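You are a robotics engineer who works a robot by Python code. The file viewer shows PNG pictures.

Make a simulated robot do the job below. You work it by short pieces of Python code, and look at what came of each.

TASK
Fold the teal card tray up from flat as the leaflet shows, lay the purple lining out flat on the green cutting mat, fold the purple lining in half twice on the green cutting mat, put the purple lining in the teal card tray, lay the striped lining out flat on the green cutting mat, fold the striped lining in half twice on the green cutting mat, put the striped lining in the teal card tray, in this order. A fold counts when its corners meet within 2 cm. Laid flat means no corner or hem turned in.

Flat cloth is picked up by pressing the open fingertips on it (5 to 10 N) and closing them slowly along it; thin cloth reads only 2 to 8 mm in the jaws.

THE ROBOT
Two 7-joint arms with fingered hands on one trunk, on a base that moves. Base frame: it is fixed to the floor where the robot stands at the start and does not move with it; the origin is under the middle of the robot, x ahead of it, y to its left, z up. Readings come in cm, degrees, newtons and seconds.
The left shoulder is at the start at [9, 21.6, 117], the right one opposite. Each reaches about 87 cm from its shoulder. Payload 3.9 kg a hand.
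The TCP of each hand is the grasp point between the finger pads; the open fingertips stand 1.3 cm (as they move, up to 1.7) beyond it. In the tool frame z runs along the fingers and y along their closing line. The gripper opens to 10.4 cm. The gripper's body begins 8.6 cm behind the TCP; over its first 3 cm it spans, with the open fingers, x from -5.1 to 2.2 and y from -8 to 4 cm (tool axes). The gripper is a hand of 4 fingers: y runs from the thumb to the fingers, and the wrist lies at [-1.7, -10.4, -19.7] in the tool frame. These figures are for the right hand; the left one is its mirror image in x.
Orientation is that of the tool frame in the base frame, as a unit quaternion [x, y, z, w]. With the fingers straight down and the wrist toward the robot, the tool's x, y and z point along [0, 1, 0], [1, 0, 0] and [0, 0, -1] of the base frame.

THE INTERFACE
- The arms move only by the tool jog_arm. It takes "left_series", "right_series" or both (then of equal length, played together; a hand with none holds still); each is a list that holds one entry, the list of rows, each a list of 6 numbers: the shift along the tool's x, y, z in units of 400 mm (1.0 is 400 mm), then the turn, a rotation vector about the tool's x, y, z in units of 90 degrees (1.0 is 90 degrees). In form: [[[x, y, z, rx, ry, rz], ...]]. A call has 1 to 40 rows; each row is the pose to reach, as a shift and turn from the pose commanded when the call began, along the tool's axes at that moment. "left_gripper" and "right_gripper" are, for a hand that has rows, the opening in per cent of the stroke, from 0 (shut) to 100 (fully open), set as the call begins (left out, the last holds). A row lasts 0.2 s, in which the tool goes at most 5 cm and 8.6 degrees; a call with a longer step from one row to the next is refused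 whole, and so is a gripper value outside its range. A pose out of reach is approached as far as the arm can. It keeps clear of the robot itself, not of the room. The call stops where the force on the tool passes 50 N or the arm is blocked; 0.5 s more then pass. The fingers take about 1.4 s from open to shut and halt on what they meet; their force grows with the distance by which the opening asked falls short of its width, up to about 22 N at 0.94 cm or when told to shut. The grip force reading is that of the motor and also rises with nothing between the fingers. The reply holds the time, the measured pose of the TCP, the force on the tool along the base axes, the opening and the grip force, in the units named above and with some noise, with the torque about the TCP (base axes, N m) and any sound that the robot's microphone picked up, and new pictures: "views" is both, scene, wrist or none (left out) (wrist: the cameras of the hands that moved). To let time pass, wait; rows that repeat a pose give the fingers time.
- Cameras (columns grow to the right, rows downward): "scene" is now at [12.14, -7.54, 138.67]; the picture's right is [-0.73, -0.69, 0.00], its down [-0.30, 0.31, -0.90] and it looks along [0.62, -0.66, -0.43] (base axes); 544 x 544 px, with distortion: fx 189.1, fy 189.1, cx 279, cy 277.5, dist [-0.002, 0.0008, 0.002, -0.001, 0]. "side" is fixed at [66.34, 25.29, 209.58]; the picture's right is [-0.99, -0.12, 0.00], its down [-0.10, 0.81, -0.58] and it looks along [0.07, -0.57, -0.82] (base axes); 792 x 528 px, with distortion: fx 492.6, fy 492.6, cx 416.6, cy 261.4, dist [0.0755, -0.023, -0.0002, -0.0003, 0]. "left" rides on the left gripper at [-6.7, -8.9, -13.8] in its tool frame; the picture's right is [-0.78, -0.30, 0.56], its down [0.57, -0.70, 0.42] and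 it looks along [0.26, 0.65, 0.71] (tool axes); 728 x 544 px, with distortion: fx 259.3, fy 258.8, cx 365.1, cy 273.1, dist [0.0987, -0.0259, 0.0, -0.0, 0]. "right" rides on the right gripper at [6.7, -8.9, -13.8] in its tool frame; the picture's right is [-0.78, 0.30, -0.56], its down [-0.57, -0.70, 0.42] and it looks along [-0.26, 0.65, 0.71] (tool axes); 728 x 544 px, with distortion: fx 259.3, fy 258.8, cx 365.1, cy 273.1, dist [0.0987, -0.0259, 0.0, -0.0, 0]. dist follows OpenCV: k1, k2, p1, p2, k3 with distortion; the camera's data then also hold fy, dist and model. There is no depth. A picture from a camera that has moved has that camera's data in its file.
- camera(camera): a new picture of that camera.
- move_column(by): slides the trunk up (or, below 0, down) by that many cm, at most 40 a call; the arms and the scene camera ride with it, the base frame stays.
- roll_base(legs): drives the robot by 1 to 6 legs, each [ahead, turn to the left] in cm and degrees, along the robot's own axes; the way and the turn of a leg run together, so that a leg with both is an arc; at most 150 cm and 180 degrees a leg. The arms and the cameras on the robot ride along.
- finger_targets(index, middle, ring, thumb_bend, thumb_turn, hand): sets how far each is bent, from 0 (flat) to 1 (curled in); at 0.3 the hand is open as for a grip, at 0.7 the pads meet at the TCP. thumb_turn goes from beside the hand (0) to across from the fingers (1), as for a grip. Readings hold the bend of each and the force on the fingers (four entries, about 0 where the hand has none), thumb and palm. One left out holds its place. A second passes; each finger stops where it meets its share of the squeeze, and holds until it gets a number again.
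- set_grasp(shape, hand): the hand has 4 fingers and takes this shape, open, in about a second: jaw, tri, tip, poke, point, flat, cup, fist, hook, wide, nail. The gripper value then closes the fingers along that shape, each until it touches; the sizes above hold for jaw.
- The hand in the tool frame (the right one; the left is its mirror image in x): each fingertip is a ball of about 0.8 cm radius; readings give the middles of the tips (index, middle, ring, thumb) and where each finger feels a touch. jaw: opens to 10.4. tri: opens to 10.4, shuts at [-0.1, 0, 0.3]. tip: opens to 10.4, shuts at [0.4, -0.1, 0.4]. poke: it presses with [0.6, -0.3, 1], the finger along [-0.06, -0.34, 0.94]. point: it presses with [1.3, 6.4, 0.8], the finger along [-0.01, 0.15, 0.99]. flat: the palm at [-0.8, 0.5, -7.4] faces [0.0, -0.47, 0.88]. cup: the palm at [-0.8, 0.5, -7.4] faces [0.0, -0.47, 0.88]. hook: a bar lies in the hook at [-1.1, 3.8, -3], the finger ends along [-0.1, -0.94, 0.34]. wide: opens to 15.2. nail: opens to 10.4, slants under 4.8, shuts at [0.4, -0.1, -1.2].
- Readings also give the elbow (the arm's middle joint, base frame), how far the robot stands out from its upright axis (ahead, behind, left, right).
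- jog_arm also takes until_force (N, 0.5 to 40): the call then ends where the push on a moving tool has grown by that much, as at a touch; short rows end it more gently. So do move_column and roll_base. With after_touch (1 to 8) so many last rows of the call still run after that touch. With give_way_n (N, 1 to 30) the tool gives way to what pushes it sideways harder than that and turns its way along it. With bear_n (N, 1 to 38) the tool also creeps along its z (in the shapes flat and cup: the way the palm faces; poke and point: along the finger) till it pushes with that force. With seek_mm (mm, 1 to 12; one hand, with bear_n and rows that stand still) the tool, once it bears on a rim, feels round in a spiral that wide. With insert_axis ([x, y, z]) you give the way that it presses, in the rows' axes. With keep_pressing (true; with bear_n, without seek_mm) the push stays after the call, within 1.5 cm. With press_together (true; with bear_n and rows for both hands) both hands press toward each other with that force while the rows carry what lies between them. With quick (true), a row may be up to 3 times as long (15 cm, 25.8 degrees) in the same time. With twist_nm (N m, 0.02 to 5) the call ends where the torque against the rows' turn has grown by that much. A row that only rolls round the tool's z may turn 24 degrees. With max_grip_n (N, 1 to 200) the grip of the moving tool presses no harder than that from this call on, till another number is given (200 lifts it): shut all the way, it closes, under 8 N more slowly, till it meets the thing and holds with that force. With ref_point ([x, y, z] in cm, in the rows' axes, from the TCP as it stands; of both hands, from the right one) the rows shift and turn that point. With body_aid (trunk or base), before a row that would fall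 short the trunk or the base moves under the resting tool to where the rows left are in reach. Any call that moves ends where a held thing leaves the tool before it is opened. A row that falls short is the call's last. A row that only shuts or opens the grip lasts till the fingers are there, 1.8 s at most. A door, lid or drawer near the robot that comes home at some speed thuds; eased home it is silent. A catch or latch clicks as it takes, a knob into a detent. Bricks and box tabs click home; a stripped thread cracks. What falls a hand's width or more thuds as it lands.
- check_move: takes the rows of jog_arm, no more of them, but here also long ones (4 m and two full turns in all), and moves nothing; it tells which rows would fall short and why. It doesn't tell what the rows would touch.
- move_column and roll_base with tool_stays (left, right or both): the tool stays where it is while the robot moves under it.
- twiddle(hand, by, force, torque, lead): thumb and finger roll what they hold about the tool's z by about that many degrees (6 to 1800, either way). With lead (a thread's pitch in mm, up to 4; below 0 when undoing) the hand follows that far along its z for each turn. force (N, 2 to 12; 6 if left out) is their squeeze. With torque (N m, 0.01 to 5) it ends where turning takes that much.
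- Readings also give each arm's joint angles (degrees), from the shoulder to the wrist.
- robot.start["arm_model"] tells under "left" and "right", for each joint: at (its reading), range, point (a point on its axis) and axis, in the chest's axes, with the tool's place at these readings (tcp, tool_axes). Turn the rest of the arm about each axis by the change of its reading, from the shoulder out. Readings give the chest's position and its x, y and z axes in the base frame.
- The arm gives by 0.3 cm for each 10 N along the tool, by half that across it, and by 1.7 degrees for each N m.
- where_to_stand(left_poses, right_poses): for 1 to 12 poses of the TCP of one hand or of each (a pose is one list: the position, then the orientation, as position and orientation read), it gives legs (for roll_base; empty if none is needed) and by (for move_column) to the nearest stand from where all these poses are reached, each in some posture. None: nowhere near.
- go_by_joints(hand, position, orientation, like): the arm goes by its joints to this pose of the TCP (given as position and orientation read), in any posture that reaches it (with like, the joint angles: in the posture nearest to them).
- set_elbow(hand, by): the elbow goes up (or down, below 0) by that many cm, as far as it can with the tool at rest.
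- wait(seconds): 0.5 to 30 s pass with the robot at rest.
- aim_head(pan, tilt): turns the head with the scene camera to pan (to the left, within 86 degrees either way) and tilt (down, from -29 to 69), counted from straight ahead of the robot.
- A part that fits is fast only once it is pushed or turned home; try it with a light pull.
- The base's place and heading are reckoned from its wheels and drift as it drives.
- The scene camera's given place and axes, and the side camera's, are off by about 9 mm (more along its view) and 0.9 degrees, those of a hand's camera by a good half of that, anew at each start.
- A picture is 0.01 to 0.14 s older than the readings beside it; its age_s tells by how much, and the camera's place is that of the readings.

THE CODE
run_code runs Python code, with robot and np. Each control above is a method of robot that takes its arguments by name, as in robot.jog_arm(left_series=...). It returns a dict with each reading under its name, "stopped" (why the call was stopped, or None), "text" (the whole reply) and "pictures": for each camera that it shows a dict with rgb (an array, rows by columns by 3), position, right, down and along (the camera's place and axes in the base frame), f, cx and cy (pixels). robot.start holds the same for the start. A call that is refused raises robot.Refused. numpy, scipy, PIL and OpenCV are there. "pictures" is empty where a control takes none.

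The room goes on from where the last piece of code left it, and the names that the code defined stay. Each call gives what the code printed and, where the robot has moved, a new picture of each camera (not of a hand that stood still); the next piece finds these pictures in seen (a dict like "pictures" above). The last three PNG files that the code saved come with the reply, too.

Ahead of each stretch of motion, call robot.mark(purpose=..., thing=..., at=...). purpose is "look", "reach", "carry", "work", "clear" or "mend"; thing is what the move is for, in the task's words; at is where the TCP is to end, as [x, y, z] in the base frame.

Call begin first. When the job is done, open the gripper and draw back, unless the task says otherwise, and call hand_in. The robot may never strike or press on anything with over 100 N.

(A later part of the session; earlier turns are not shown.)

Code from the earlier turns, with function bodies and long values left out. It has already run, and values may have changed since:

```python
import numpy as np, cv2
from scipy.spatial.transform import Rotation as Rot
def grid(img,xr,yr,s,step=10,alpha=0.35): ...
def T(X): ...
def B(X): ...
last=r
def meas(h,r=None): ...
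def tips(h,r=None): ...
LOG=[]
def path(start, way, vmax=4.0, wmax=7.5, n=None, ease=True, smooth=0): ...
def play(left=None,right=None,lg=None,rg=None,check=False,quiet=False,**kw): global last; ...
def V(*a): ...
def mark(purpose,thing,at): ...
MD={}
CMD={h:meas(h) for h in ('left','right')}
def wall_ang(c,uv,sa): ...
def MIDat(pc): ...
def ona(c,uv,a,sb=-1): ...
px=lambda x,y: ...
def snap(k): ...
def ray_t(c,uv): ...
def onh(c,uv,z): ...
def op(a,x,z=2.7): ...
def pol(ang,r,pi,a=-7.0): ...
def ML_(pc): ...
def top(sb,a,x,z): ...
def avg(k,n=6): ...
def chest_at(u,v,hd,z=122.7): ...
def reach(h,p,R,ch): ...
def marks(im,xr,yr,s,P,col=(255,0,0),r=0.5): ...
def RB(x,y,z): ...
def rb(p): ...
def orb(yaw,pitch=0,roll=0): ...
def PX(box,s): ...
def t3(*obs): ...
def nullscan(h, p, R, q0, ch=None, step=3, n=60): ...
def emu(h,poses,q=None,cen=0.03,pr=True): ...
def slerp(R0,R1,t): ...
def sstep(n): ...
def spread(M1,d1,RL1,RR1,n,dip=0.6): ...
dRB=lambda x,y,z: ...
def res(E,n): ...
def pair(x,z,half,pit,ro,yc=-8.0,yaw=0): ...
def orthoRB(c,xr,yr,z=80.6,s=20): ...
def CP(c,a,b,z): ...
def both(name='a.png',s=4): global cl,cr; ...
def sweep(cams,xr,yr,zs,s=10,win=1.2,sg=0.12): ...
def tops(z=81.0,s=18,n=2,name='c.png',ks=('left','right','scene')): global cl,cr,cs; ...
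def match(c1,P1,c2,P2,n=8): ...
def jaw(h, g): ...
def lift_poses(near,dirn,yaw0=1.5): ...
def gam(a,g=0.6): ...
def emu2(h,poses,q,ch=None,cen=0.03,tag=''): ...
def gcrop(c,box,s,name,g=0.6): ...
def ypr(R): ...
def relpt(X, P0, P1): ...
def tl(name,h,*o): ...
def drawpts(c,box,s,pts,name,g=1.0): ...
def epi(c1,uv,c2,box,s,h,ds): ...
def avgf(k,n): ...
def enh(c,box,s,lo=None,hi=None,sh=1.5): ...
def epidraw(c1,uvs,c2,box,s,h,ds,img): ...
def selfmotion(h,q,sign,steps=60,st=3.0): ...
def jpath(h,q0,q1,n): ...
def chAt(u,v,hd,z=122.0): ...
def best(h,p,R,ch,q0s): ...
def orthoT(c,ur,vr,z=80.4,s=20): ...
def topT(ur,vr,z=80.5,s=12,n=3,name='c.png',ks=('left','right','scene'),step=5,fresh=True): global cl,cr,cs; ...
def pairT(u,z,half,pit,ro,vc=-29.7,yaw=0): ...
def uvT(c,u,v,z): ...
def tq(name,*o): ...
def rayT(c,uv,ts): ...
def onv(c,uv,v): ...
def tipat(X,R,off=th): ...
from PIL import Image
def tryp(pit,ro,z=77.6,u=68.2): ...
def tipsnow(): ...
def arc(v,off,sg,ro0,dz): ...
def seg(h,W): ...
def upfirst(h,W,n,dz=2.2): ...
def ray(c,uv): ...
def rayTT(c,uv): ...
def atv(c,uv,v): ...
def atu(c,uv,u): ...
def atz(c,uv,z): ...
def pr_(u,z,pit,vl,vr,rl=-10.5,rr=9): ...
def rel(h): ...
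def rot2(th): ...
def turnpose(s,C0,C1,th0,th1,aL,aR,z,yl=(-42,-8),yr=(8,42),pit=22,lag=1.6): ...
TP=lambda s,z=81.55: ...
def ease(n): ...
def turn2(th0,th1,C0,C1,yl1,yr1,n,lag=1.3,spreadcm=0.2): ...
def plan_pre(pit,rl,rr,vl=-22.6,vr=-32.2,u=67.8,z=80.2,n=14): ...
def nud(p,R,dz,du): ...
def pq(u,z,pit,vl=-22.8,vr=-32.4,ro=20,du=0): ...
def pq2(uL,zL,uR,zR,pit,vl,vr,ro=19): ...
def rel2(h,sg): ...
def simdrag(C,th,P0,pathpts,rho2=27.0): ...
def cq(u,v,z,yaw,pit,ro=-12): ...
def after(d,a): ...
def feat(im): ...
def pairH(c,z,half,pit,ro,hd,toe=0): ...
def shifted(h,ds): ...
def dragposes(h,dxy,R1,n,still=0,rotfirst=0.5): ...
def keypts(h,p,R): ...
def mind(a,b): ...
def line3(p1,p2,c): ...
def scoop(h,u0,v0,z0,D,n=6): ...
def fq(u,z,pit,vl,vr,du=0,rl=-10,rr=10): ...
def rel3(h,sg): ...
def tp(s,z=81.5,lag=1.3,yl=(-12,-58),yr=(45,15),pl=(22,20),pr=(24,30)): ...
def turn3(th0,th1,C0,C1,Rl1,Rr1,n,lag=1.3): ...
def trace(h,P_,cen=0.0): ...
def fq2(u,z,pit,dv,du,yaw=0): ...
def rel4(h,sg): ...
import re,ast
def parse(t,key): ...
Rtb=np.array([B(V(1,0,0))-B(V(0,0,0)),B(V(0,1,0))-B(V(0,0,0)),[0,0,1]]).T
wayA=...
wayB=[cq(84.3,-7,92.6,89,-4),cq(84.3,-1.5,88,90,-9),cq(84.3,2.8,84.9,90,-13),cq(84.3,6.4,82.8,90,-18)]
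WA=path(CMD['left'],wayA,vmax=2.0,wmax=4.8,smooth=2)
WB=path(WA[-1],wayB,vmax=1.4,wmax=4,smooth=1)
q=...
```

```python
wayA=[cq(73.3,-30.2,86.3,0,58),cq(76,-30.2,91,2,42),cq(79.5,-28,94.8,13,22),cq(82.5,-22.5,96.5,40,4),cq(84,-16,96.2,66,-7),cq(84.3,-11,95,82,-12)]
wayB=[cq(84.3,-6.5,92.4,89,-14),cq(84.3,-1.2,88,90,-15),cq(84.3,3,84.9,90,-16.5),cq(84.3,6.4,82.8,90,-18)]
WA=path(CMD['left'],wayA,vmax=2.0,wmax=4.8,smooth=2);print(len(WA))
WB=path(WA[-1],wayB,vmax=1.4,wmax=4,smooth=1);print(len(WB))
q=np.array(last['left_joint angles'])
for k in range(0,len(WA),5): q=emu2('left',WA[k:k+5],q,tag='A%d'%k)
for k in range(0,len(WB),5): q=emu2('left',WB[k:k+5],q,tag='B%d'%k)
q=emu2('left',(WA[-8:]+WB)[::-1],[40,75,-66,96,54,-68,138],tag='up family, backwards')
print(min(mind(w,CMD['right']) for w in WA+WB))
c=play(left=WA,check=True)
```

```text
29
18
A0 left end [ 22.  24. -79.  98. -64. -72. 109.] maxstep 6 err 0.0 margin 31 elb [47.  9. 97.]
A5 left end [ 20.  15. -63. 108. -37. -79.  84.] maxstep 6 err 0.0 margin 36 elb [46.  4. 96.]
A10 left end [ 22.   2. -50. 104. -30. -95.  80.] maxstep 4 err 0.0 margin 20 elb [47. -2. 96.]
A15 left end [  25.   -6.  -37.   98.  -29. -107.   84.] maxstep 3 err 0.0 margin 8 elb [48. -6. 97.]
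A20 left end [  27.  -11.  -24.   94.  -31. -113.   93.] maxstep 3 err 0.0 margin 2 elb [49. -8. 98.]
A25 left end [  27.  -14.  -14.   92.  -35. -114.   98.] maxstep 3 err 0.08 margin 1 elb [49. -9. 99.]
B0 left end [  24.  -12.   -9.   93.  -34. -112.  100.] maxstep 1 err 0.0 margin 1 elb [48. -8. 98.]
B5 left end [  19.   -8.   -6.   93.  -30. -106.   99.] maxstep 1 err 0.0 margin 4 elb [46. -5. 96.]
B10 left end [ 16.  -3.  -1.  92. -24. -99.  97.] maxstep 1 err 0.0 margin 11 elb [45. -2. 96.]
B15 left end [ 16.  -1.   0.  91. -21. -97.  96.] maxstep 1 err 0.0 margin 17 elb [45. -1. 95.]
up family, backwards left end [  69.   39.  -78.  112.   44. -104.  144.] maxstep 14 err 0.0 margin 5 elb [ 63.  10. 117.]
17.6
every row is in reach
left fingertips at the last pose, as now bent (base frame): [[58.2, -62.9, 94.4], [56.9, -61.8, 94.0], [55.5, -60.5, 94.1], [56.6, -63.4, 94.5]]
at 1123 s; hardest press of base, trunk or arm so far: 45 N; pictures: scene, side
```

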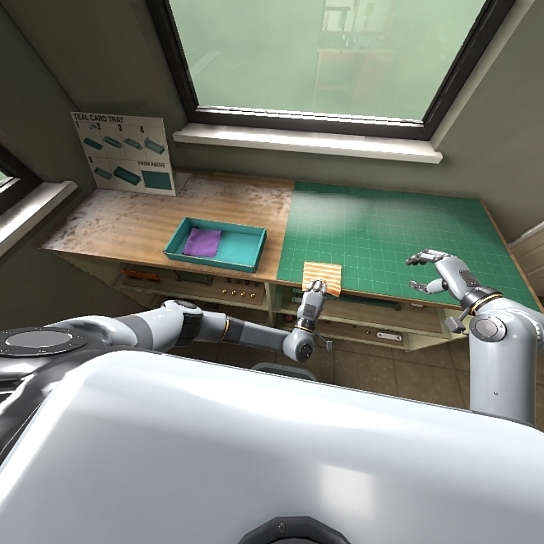

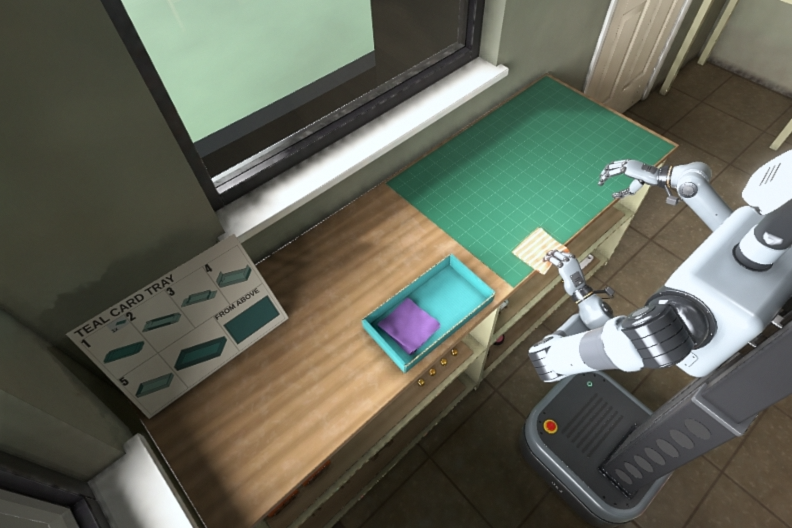

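```python
mark('carry','striped lining',(84.3,6.4,82.8))
r=play(left=WA)
cl=avgf('left',3);cr=avgf('right',3);cs=avgf('scene',3);cd=avgf('side',3)
Image.fromarray(cl['rgb']).resize((1092,816),Image.LANCZOS).save('l.png')
a=Image.fromarray(cr['rgb'][60:330,0:270]).resize((810,810),Image.LANCZOS)
b=Image.fromarray(cd['rgb'][170:350,400:580]).resize((810,810),Image.LANCZOS)
Image.fromarray(np.hstack([np.array(a),np.array(b)])).save('r.png')
```

```text
t 1130.5 stopped None ["left joints allow a turn about the tool's z of: [360.0, -20.0]", 'hardest press of base, trunk or arm so far: 45 N', 'stops so far: 4, the hardest at 71 N']
  left p [ 84.23 -10.99  94.65] ypr [ 82.6 -11.7 -11.5] F [-0.6 -0.9  0.9] open 0.0 grip 8.9 ff [0.1, 0.1, 0.0, 0.0, 0.0, 0.0] elb [ 60.  14. 116.] q [  62   46  -69  110   54 -107  159]
at 1131 s; hardest press of base, trunk or arm so far: 45 N; pictures: scene, left, side, l.png, r.png
```

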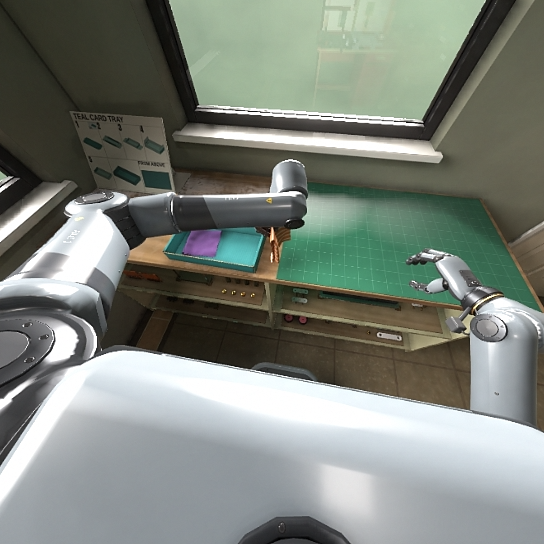

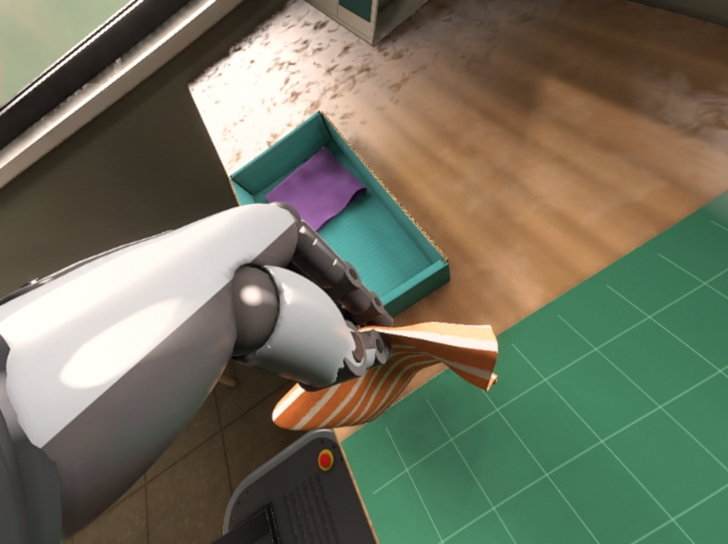

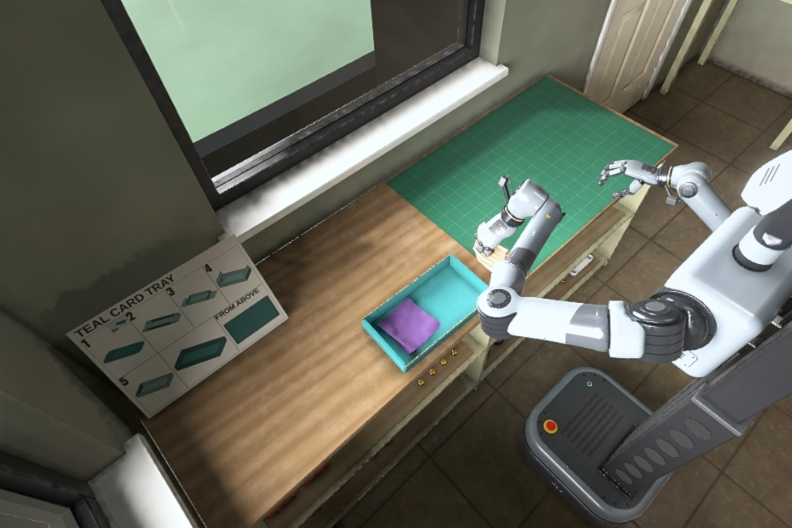

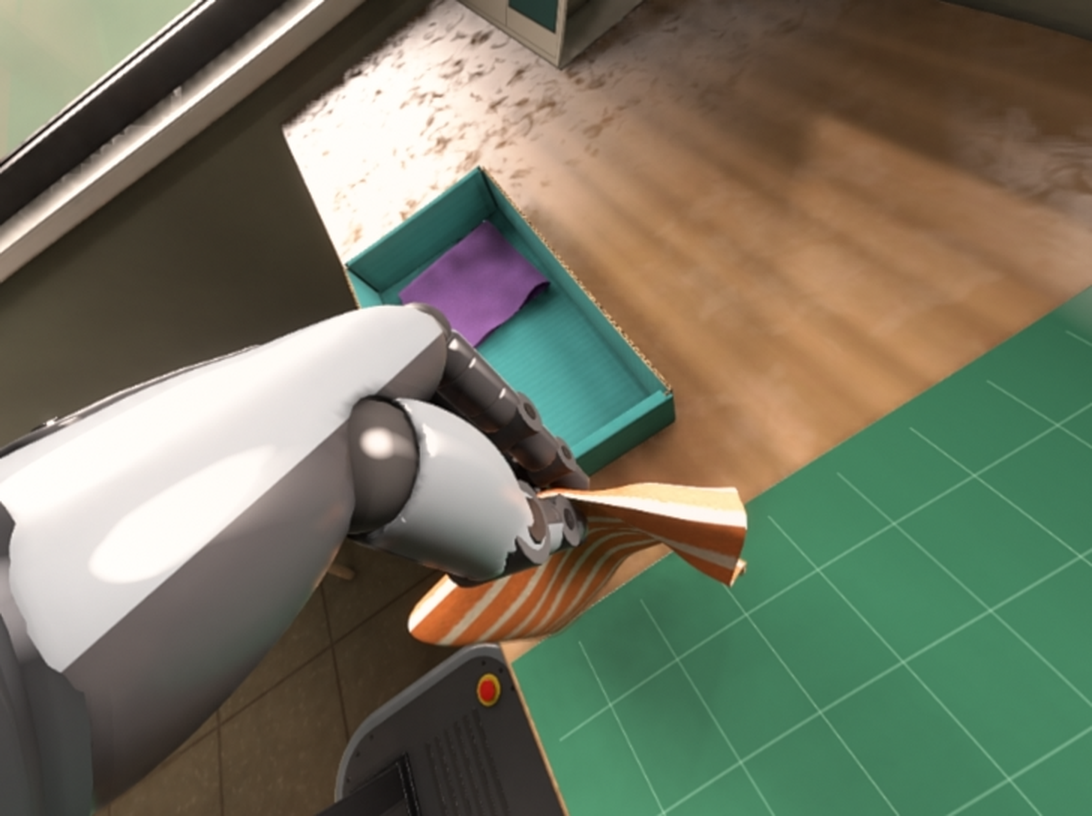

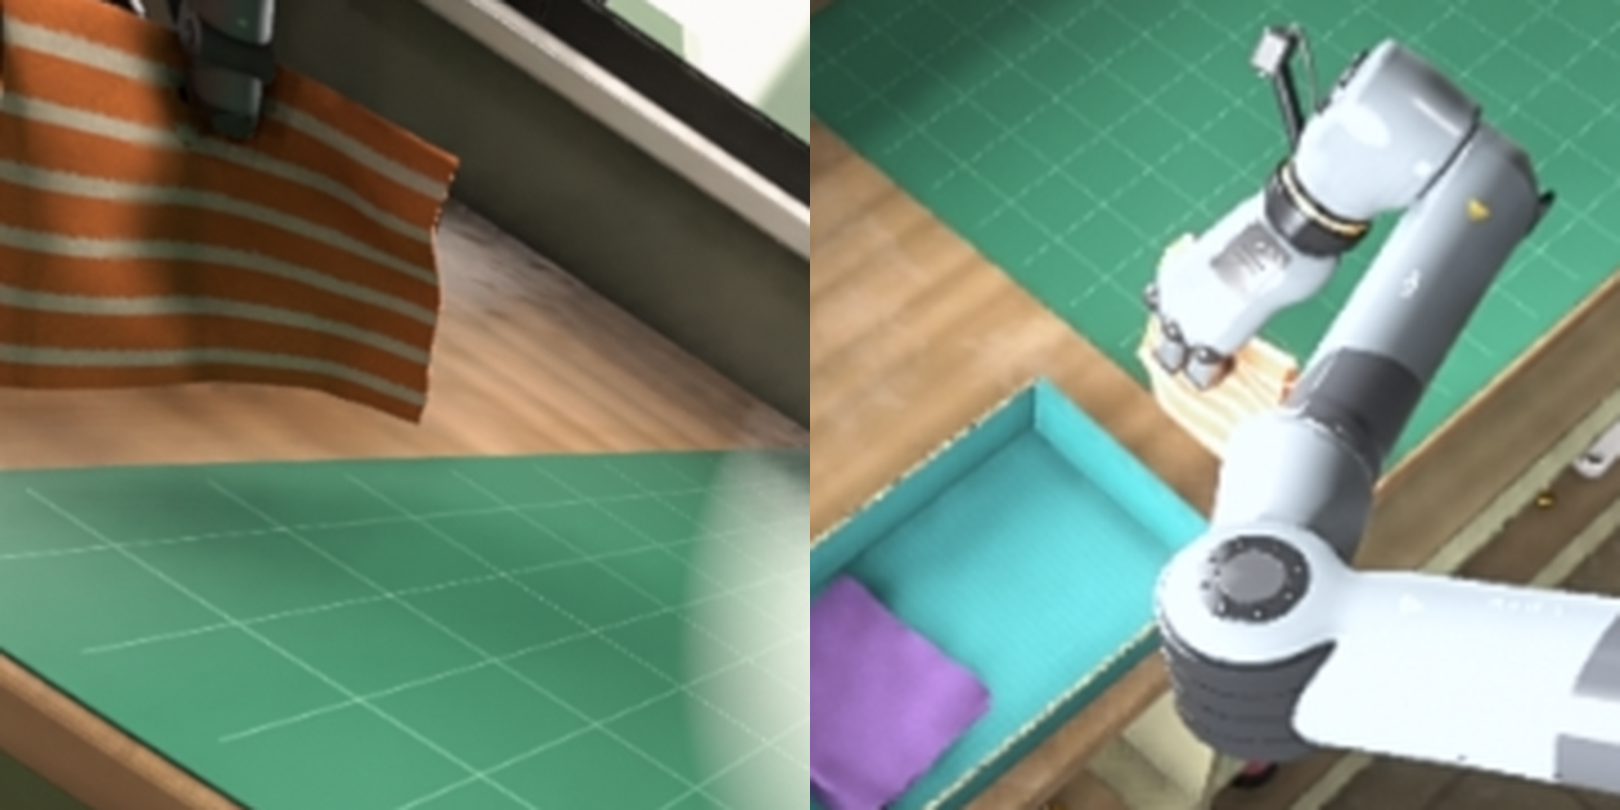

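```python
tq('bottom far',(cl,(489,390)),(cr,(140,200.7)))
tq('top far',(cl,(490,326)),(cr,(152.7,113.3)))
for n,uv,z in [('rim far right',(672/1.5,392/1.5),84.8),('foot far right',(675/1.5,420/1.5),80.0),('rim far left',(480/1.5,167/1.5),84.8),('rim near left',(346/1.5,265/1.5),84.8),('rim right mid',(580/1.5,458/1.5),84.8),('purple corner',(548/1.5,284/1.5),81)]:
    print(n,atz(cl,uv,z))
```

```text
bottom far [ 88.75 -17.21  84.52] [0.29 0.29]
top far [ 89.99 -14.71  95.83] [0.26 0.26]
rim far right [93.16 -6.13 84.8 ]
foot far right [93.03 -6.26 80.  ]
rim far left [94.03 28.1  84.8 ]
rim near left [75.72 28.67 84.8 ]
rim right mid [85.48 -6.26 84.8 ]
purple corner [92.26 12.36 81.  ]
at 1131 s; hardest press of base, trunk or arm so far: 45 N; pictures: none, as the robot has not moved
```

```python
wayB=[cq(84.2,-6.5,92.6,88,-14),cq(84.2,-1.2,88.4,89,-15),cq(84.2,3,85.3,89,-16.5),cq(84.2,6.4,83.1,89,-18)]
WB=path(CMD['left'],wayB,vmax=1.3,wmax=4,smooth=1);print(len(WB))
r=play(left=WB)
print(tips('left'))
cl=avgf('left',3);cr=avgf('right',3);cs=avgf('scene',3);cd=avgf('side',3)
Image.fromarray(cl['rgb']).resize((1456,1088),Image.LANCZOS).save('l.png')
a=Image.fromarray(cs['rgb'][190:300,180:290]).resize((810,810),Image.LANCZOS)
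b=Image.fromarray(cd['rgb'][220:380,350:510]).resize((810,810),Image.LANCZOS)
Image.fromarray(np.hstack([np.array(a),np.array(b)])).save('r.png')
```

```text
19
t 1135.7 stopped None ["left joints allow a turn about the tool's z of: [360.0, -40.0]", 'hardest press of base, trunk or arm so far: 45 N', 'stops so far: 4, the hardest at 71 N']
  left p [83.97  6.61 82.76] ypr [ 89.6 -17.5 -11.6] F [-0.5  0.1  0.5] open 0.0 grip 8.7 ff [0.1, 0.0, 0.0, 0.0, 0.1, 0.1] elb [ 52.  23. 115.] q [ 44  65 -69 106  48 -81 152]
[[84.74  6.91 82.36]
 [82.9   6.72 82.13]
 [81.12  6.48 82.23]
 [83.91  5.45 82.69]]
at 1136 s; hardest press of base, trunk or arm so far: 45 N; pictures: scene, left, side, l.png, r.png
```

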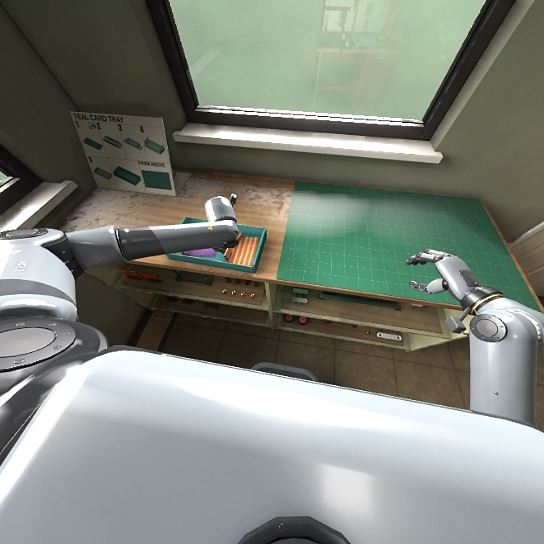

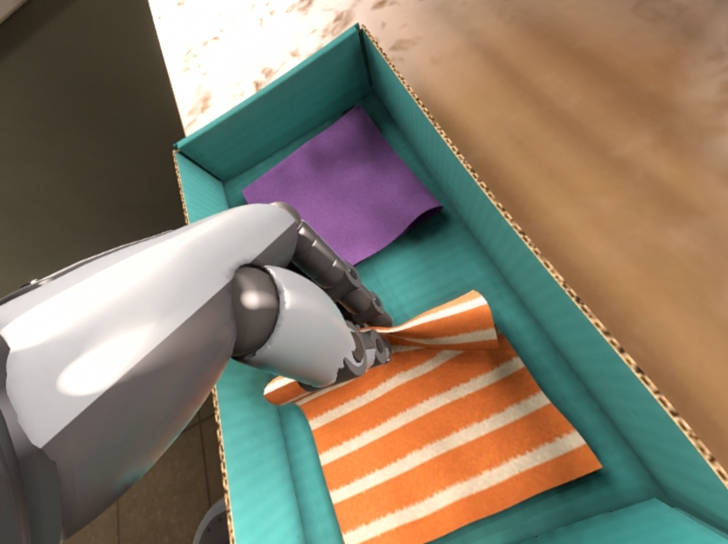

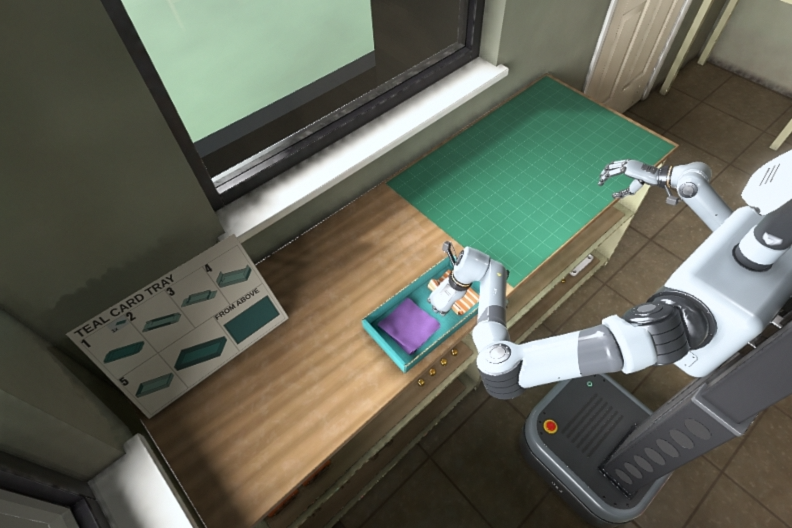

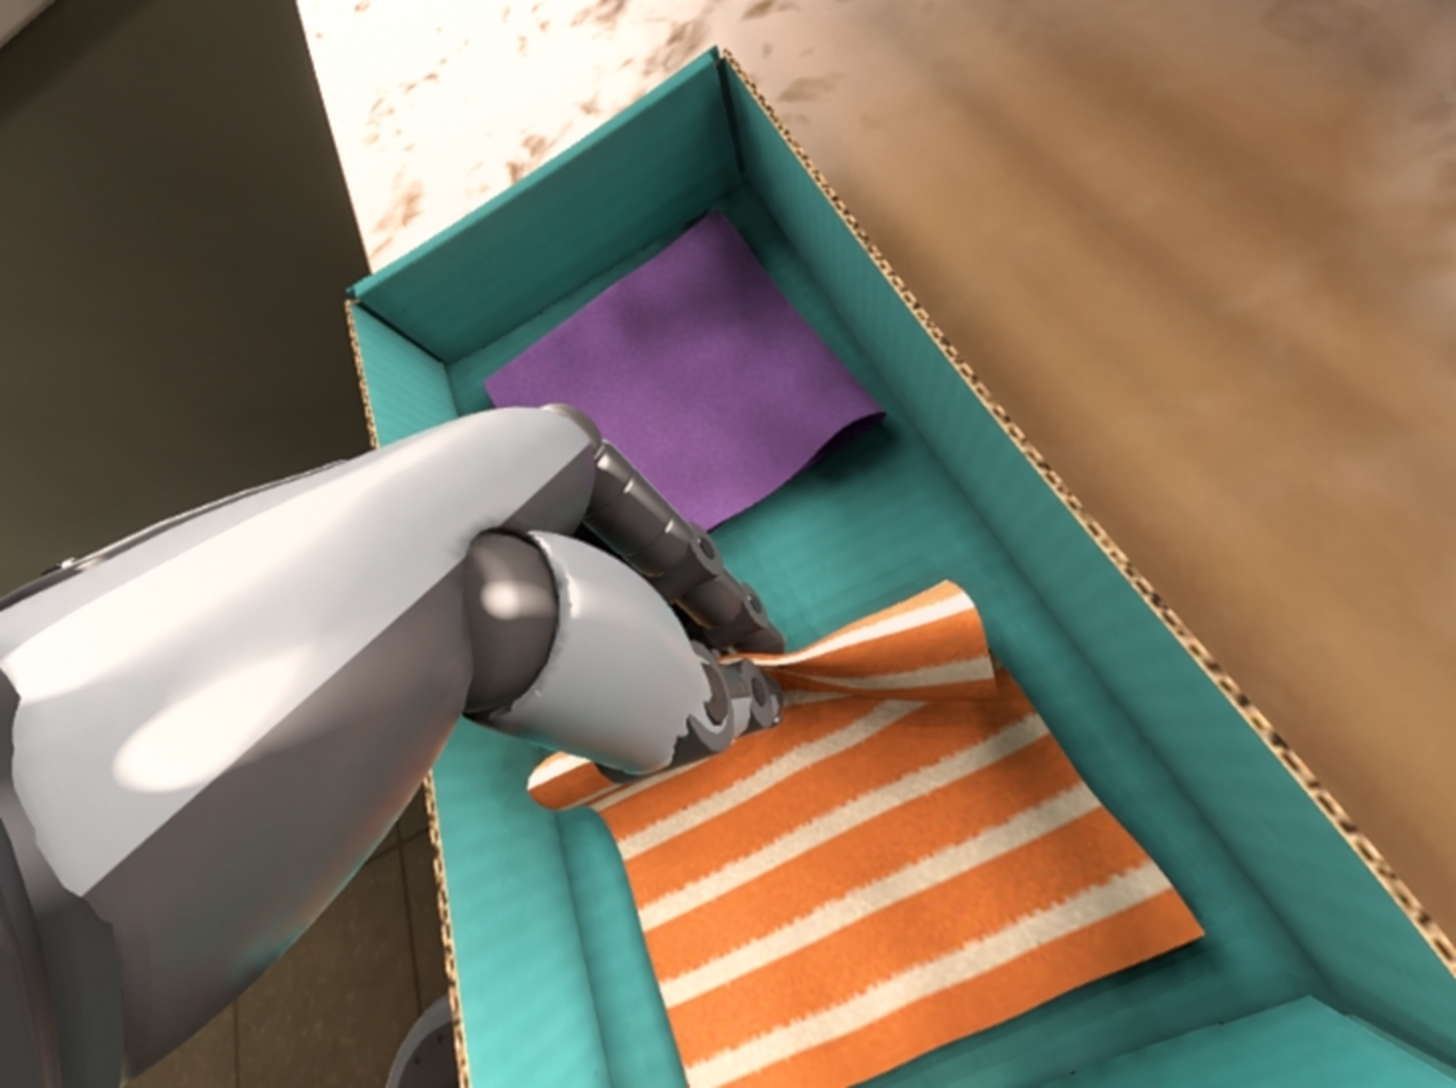

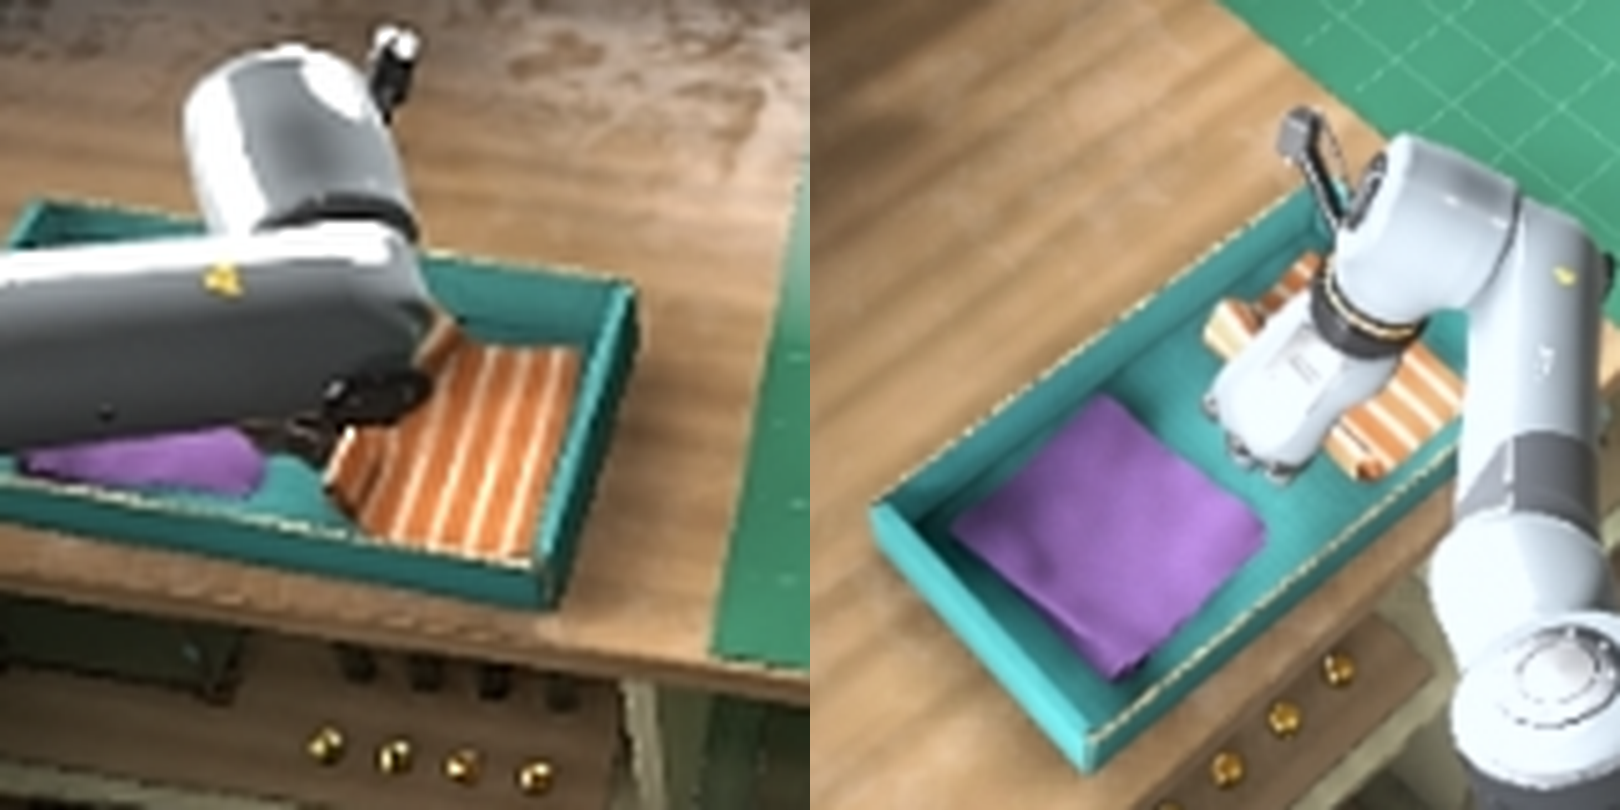

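```python
print('free far corner',atz(cl,(601,467),80.9),'free near',atz(cl,(425,543),80.9),'wall foot',atz(cl,(655,499),80.3),'rim',atz(cl,(360,24),84.8),atz(cl,(175,148),84.8))
ds=[(0,.2,.05),(0,.45,.2),(0,.7,.5),(0,.9,.9),(0,1.1,1.4),(0,1.5,2.3),(0,1.9,4),(0,2.1,6),(0,2.1,8),(0,2.1,9.2)]
mark('clear','striped lining',CMD['left'][0]+V(*ds[-1]))
r=play(left=shifted('left',ds),lg=26)
cl=avgf('left',3);cr=avgf('right',3);cs=avgf('scene',3);cd=avgf('side',3)
Image.fromarray(cl['rgb']).resize((1456,1088),Image.LANCZOS).save('l.png')
a=Image.fromarray(cs['rgb'][190:300,180:290]).resize((810,810),Image.LANCZOS)
b=Image.fromarray(cd['rgb'][220:380,350:510]).resize((810,810),Image.LANCZOS)
Image.fromarray(np.hstack([np.array(a),np.array(b)])).save('r.png')
```

```text
free far corner [90.93 -3.49 80.9 ] free near [81.7 -3.6 80.9] wall foot [92.18 -5.36 80.3 ] rim [94.09 28.03 84.8 ] [75.64 28.51 84.8 ]
t 1138.0 stopped None ["left joints allow a turn about the tool's z of: [360.0, -40.0]", 'hardest press of base, trunk or arm so far: 45 N', 'stops so far: 4, the hardest at 71 N']
  left p [84.03  8.68 92.03] ypr [ 89.6 -17.4 -11.6] F [0.  0.  0.5] open 2.68 grip 0.0 ff [0.0, 0.0, 0.0, 0.0, 0.0, 0.0] elb [ 50.  25. 119.] q [ 48  74 -63 114  58 -87 148]
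at 1138 s; hardest press of base, trunk or arm so far: 45 N; pictures: scene, left, side, l.png, r.png
```

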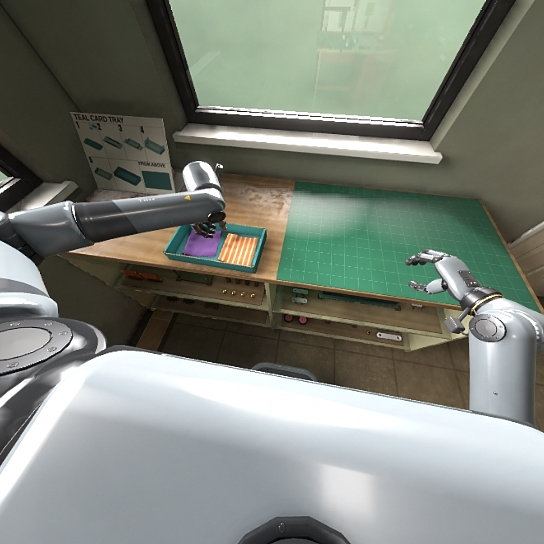

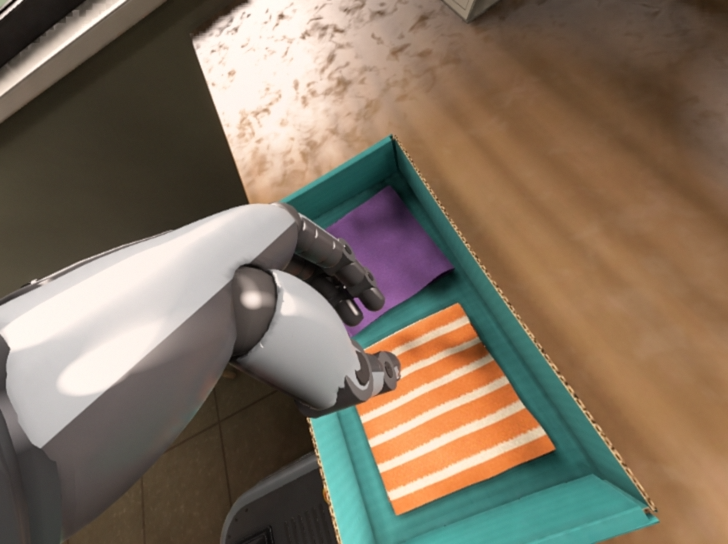

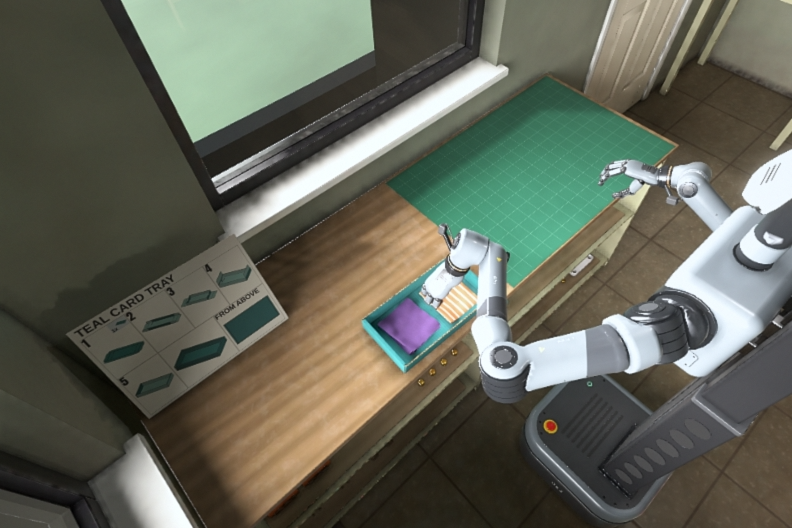

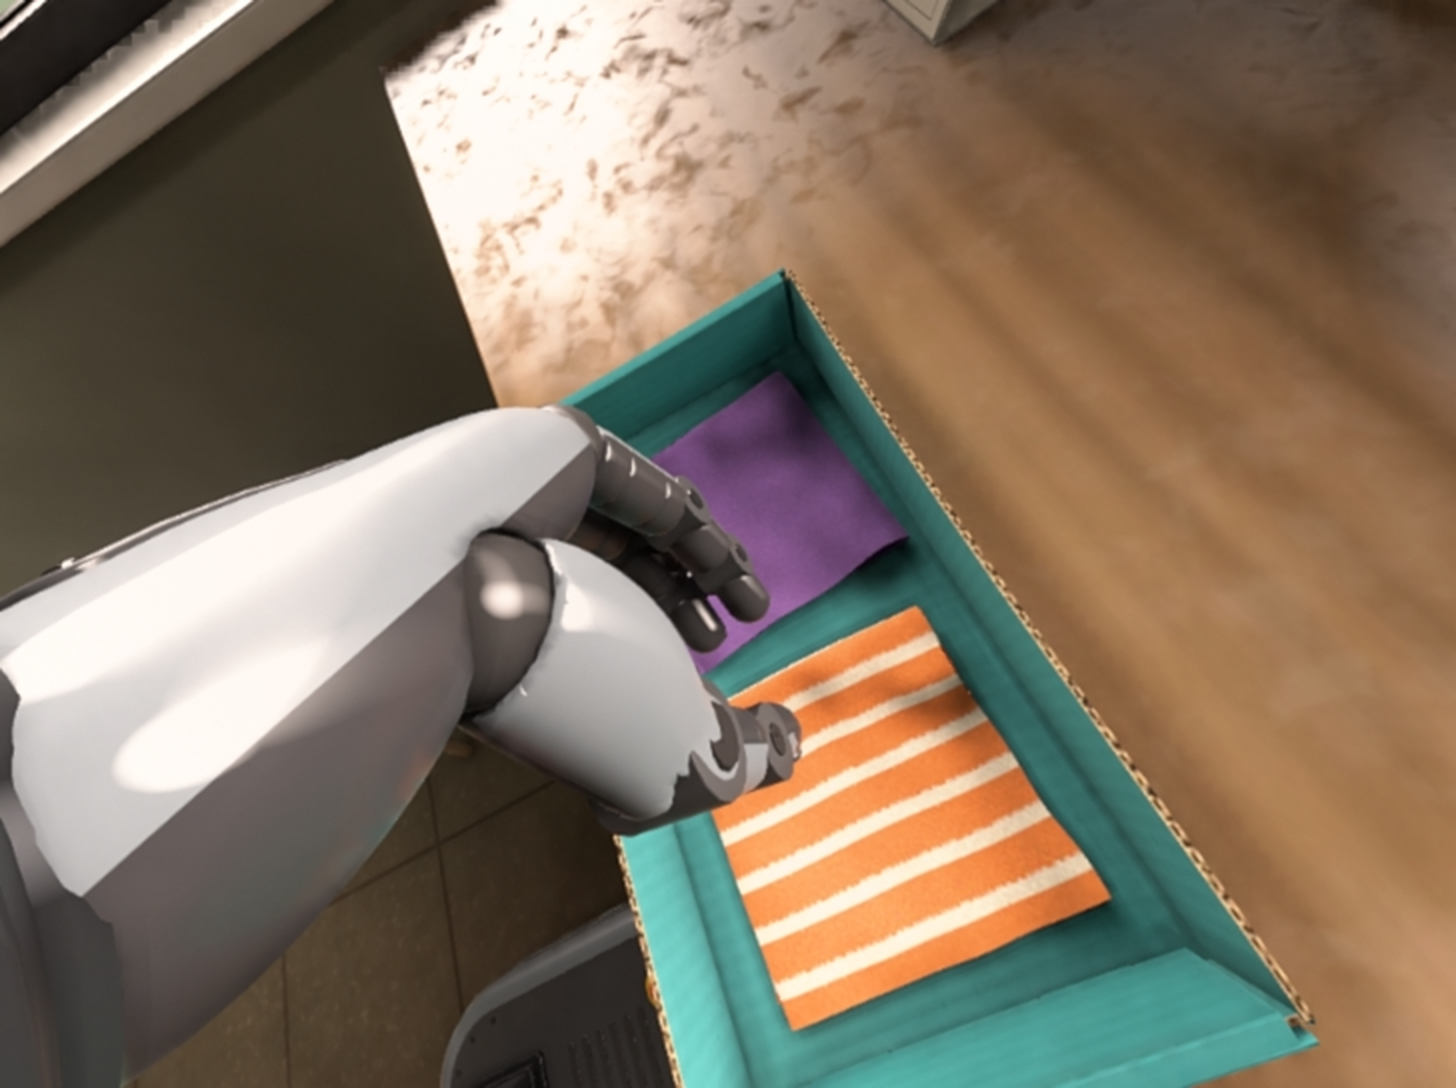

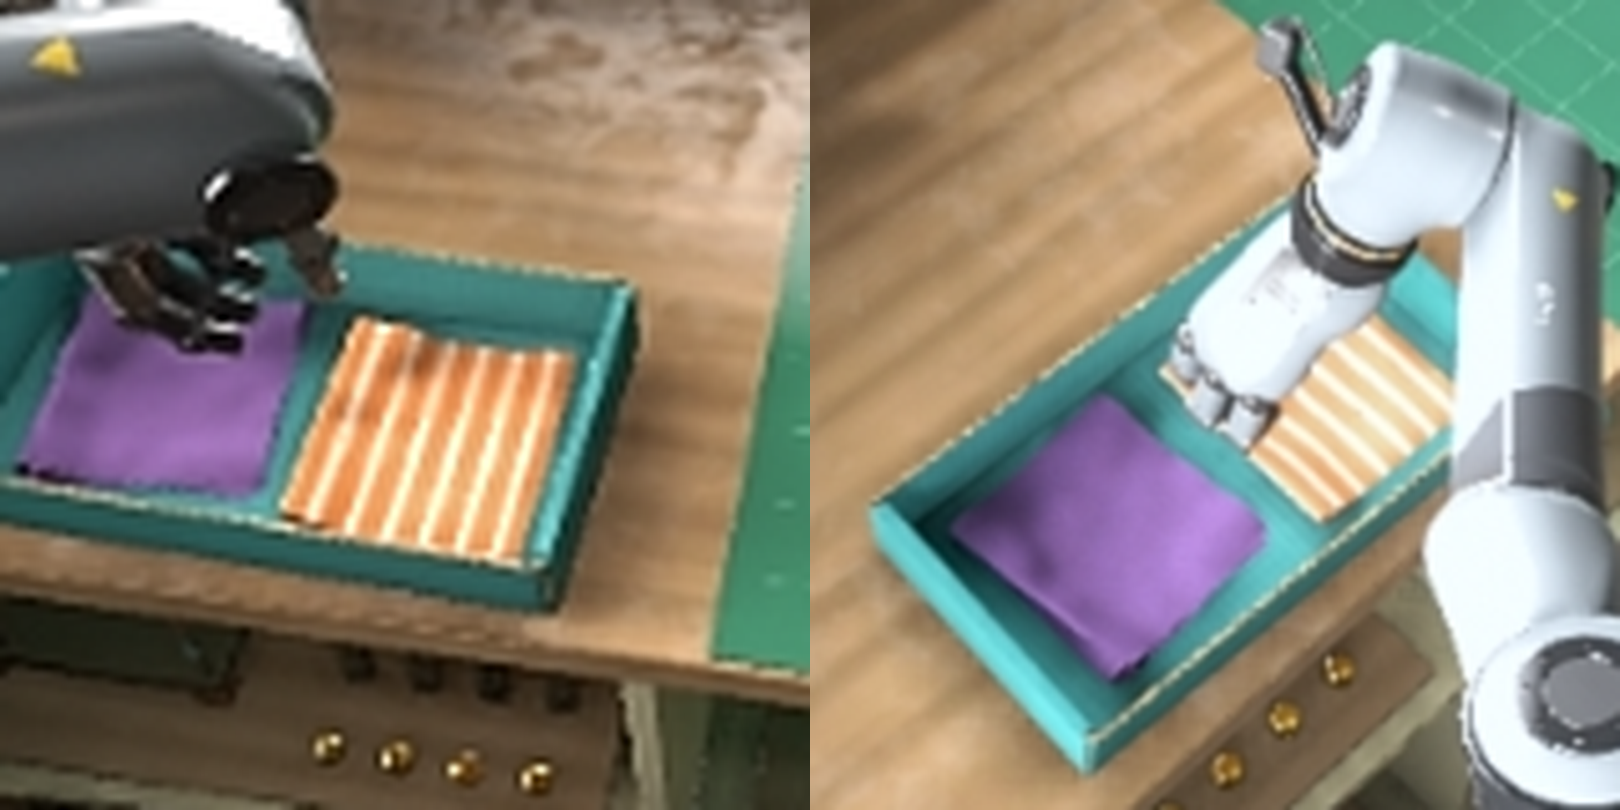

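```python
cl=avgf('left',8)
ur=(72,97);vr=(-9,31);s=30
Image.fromarray(grid(orthoT(cl,ur,vr,81.0,s),ur,vr,s,5,0.2)).save('c.png')
a=Image.fromarray(cl['rgb'][240:544,330:670]).resize((1360,1216),Image.LANCZOS)
a=np.array(a).astype(float)/255
Image.fromarray((a**0.75*255).astype(np.uint8)).save('l.png')
```

```text
at 1138 s; hardest press of base, trunk or arm so far: 45 N; pictures: c.png, l.png
```

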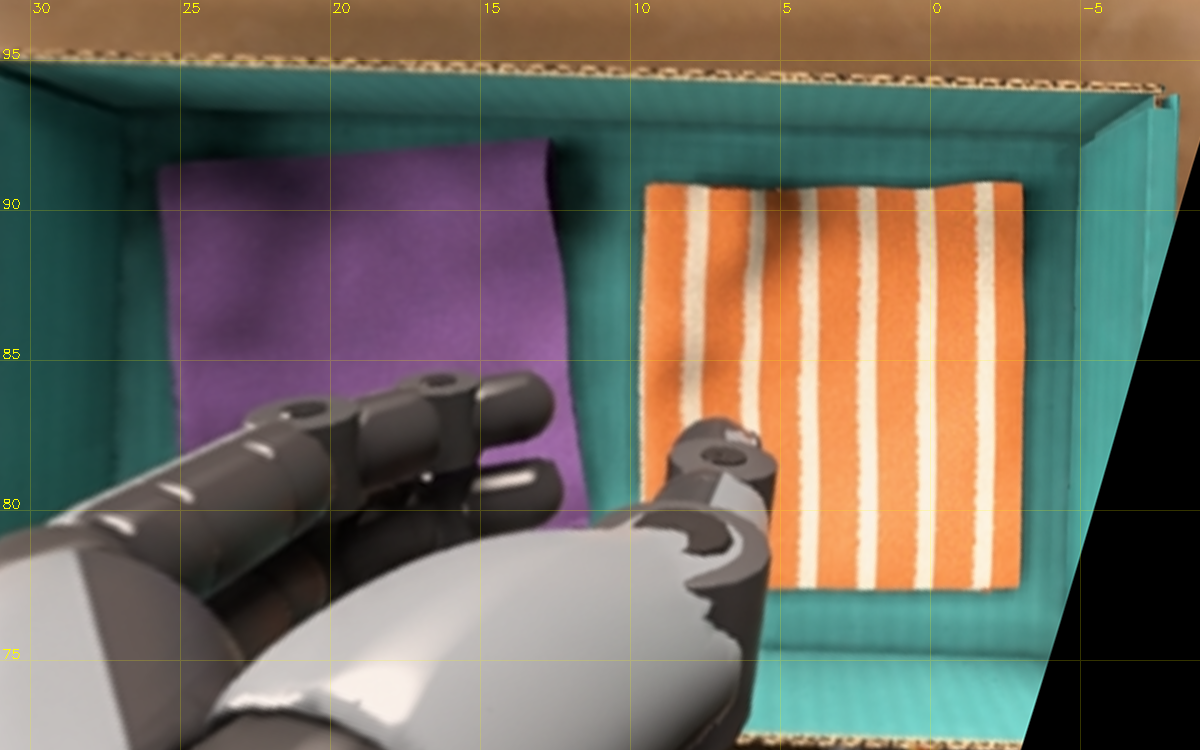

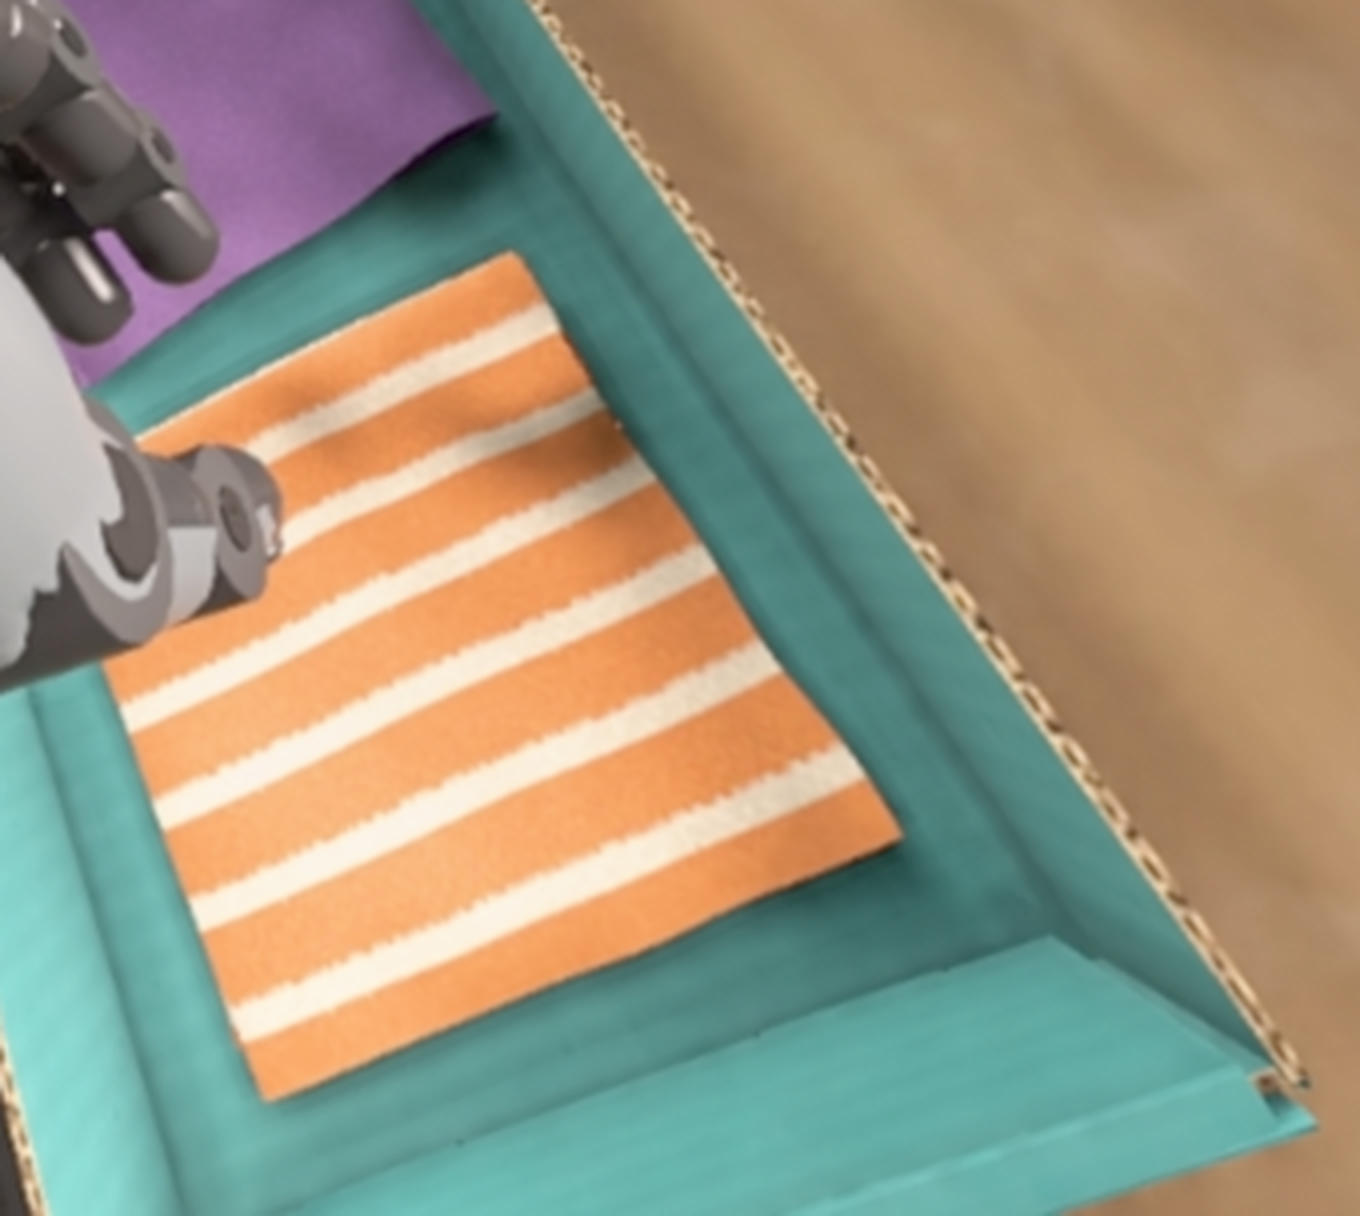

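```python
wayC=[cq(82,8.5,96,82,-12),cq(76.5,7,99.5,62,-3,-11),cq(71,5,100,42,6,-10)]
WC=path(CMD['left'],wayC,vmax=2.5,wmax=6,smooth=1);print(len(WC))
q=emu2('left',WC,np.array(last['left_joint angles']))
c=play(left=WC,check=True)
if 'every row is in reach' in c['text']:
    mark('clear','teal card tray',WC[-1][0])
    r=play(left=WC,lg=100)
    cl=avgf('left',8);cs=avgf('scene',6);cd=avgf('side',6)
    Image.fromarray(cl['rgb']).resize((1456,1088),Image.LANCZOS).save('l.png')
    a=Image.fromarray(cs['rgb'][180:300,155:275]).resize((810,810),Image.LANCZOS)
    b=Image.fromarray(cd['rgb'][220:380,350:510]).resize((810,810),Image.LANCZOS)
    Image.fromarray(np.hstack([np.array(a),np.array(b)])).save('r.png')
```

```text
12
 left end [ 14. 104. -38. 143.  29. -79. 126.] maxstep 9 err 11.9 margin 1 elb [ 38.  28. 129.]
every row is in reach
left fingertips at the last pose, as now bent (base frame): [[59.7, -42.7, 99.8], [59.8, -40.7, 99.5], [59.7, -38.7, 99.6], [55.3, -42.0, 99.3]]
t 1141.2 stopped None ["left joints allow a turn about the tool's z of: [0.0, -30.0]", 'hardest press of base, trunk or arm so far: 45 N', 'stops so far: 4, the hardest at 71 N']
  left p [70.87  4.91 99.88] ypr [42.4  5.7 -9.5] F [-0.1 -0.5 -0.1] open 10.36 grip 0.1 ff [0.0, 0.1, 0.0, 0.1, 0.0, 0.0] elb [34.  9. 94.] q [  -6   18  -16  144  -18 -103   57]
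at 1141 s; hardest press of base, trunk or arm so far: 45 N; pictures: scene, left, side, l.png, r.png
```

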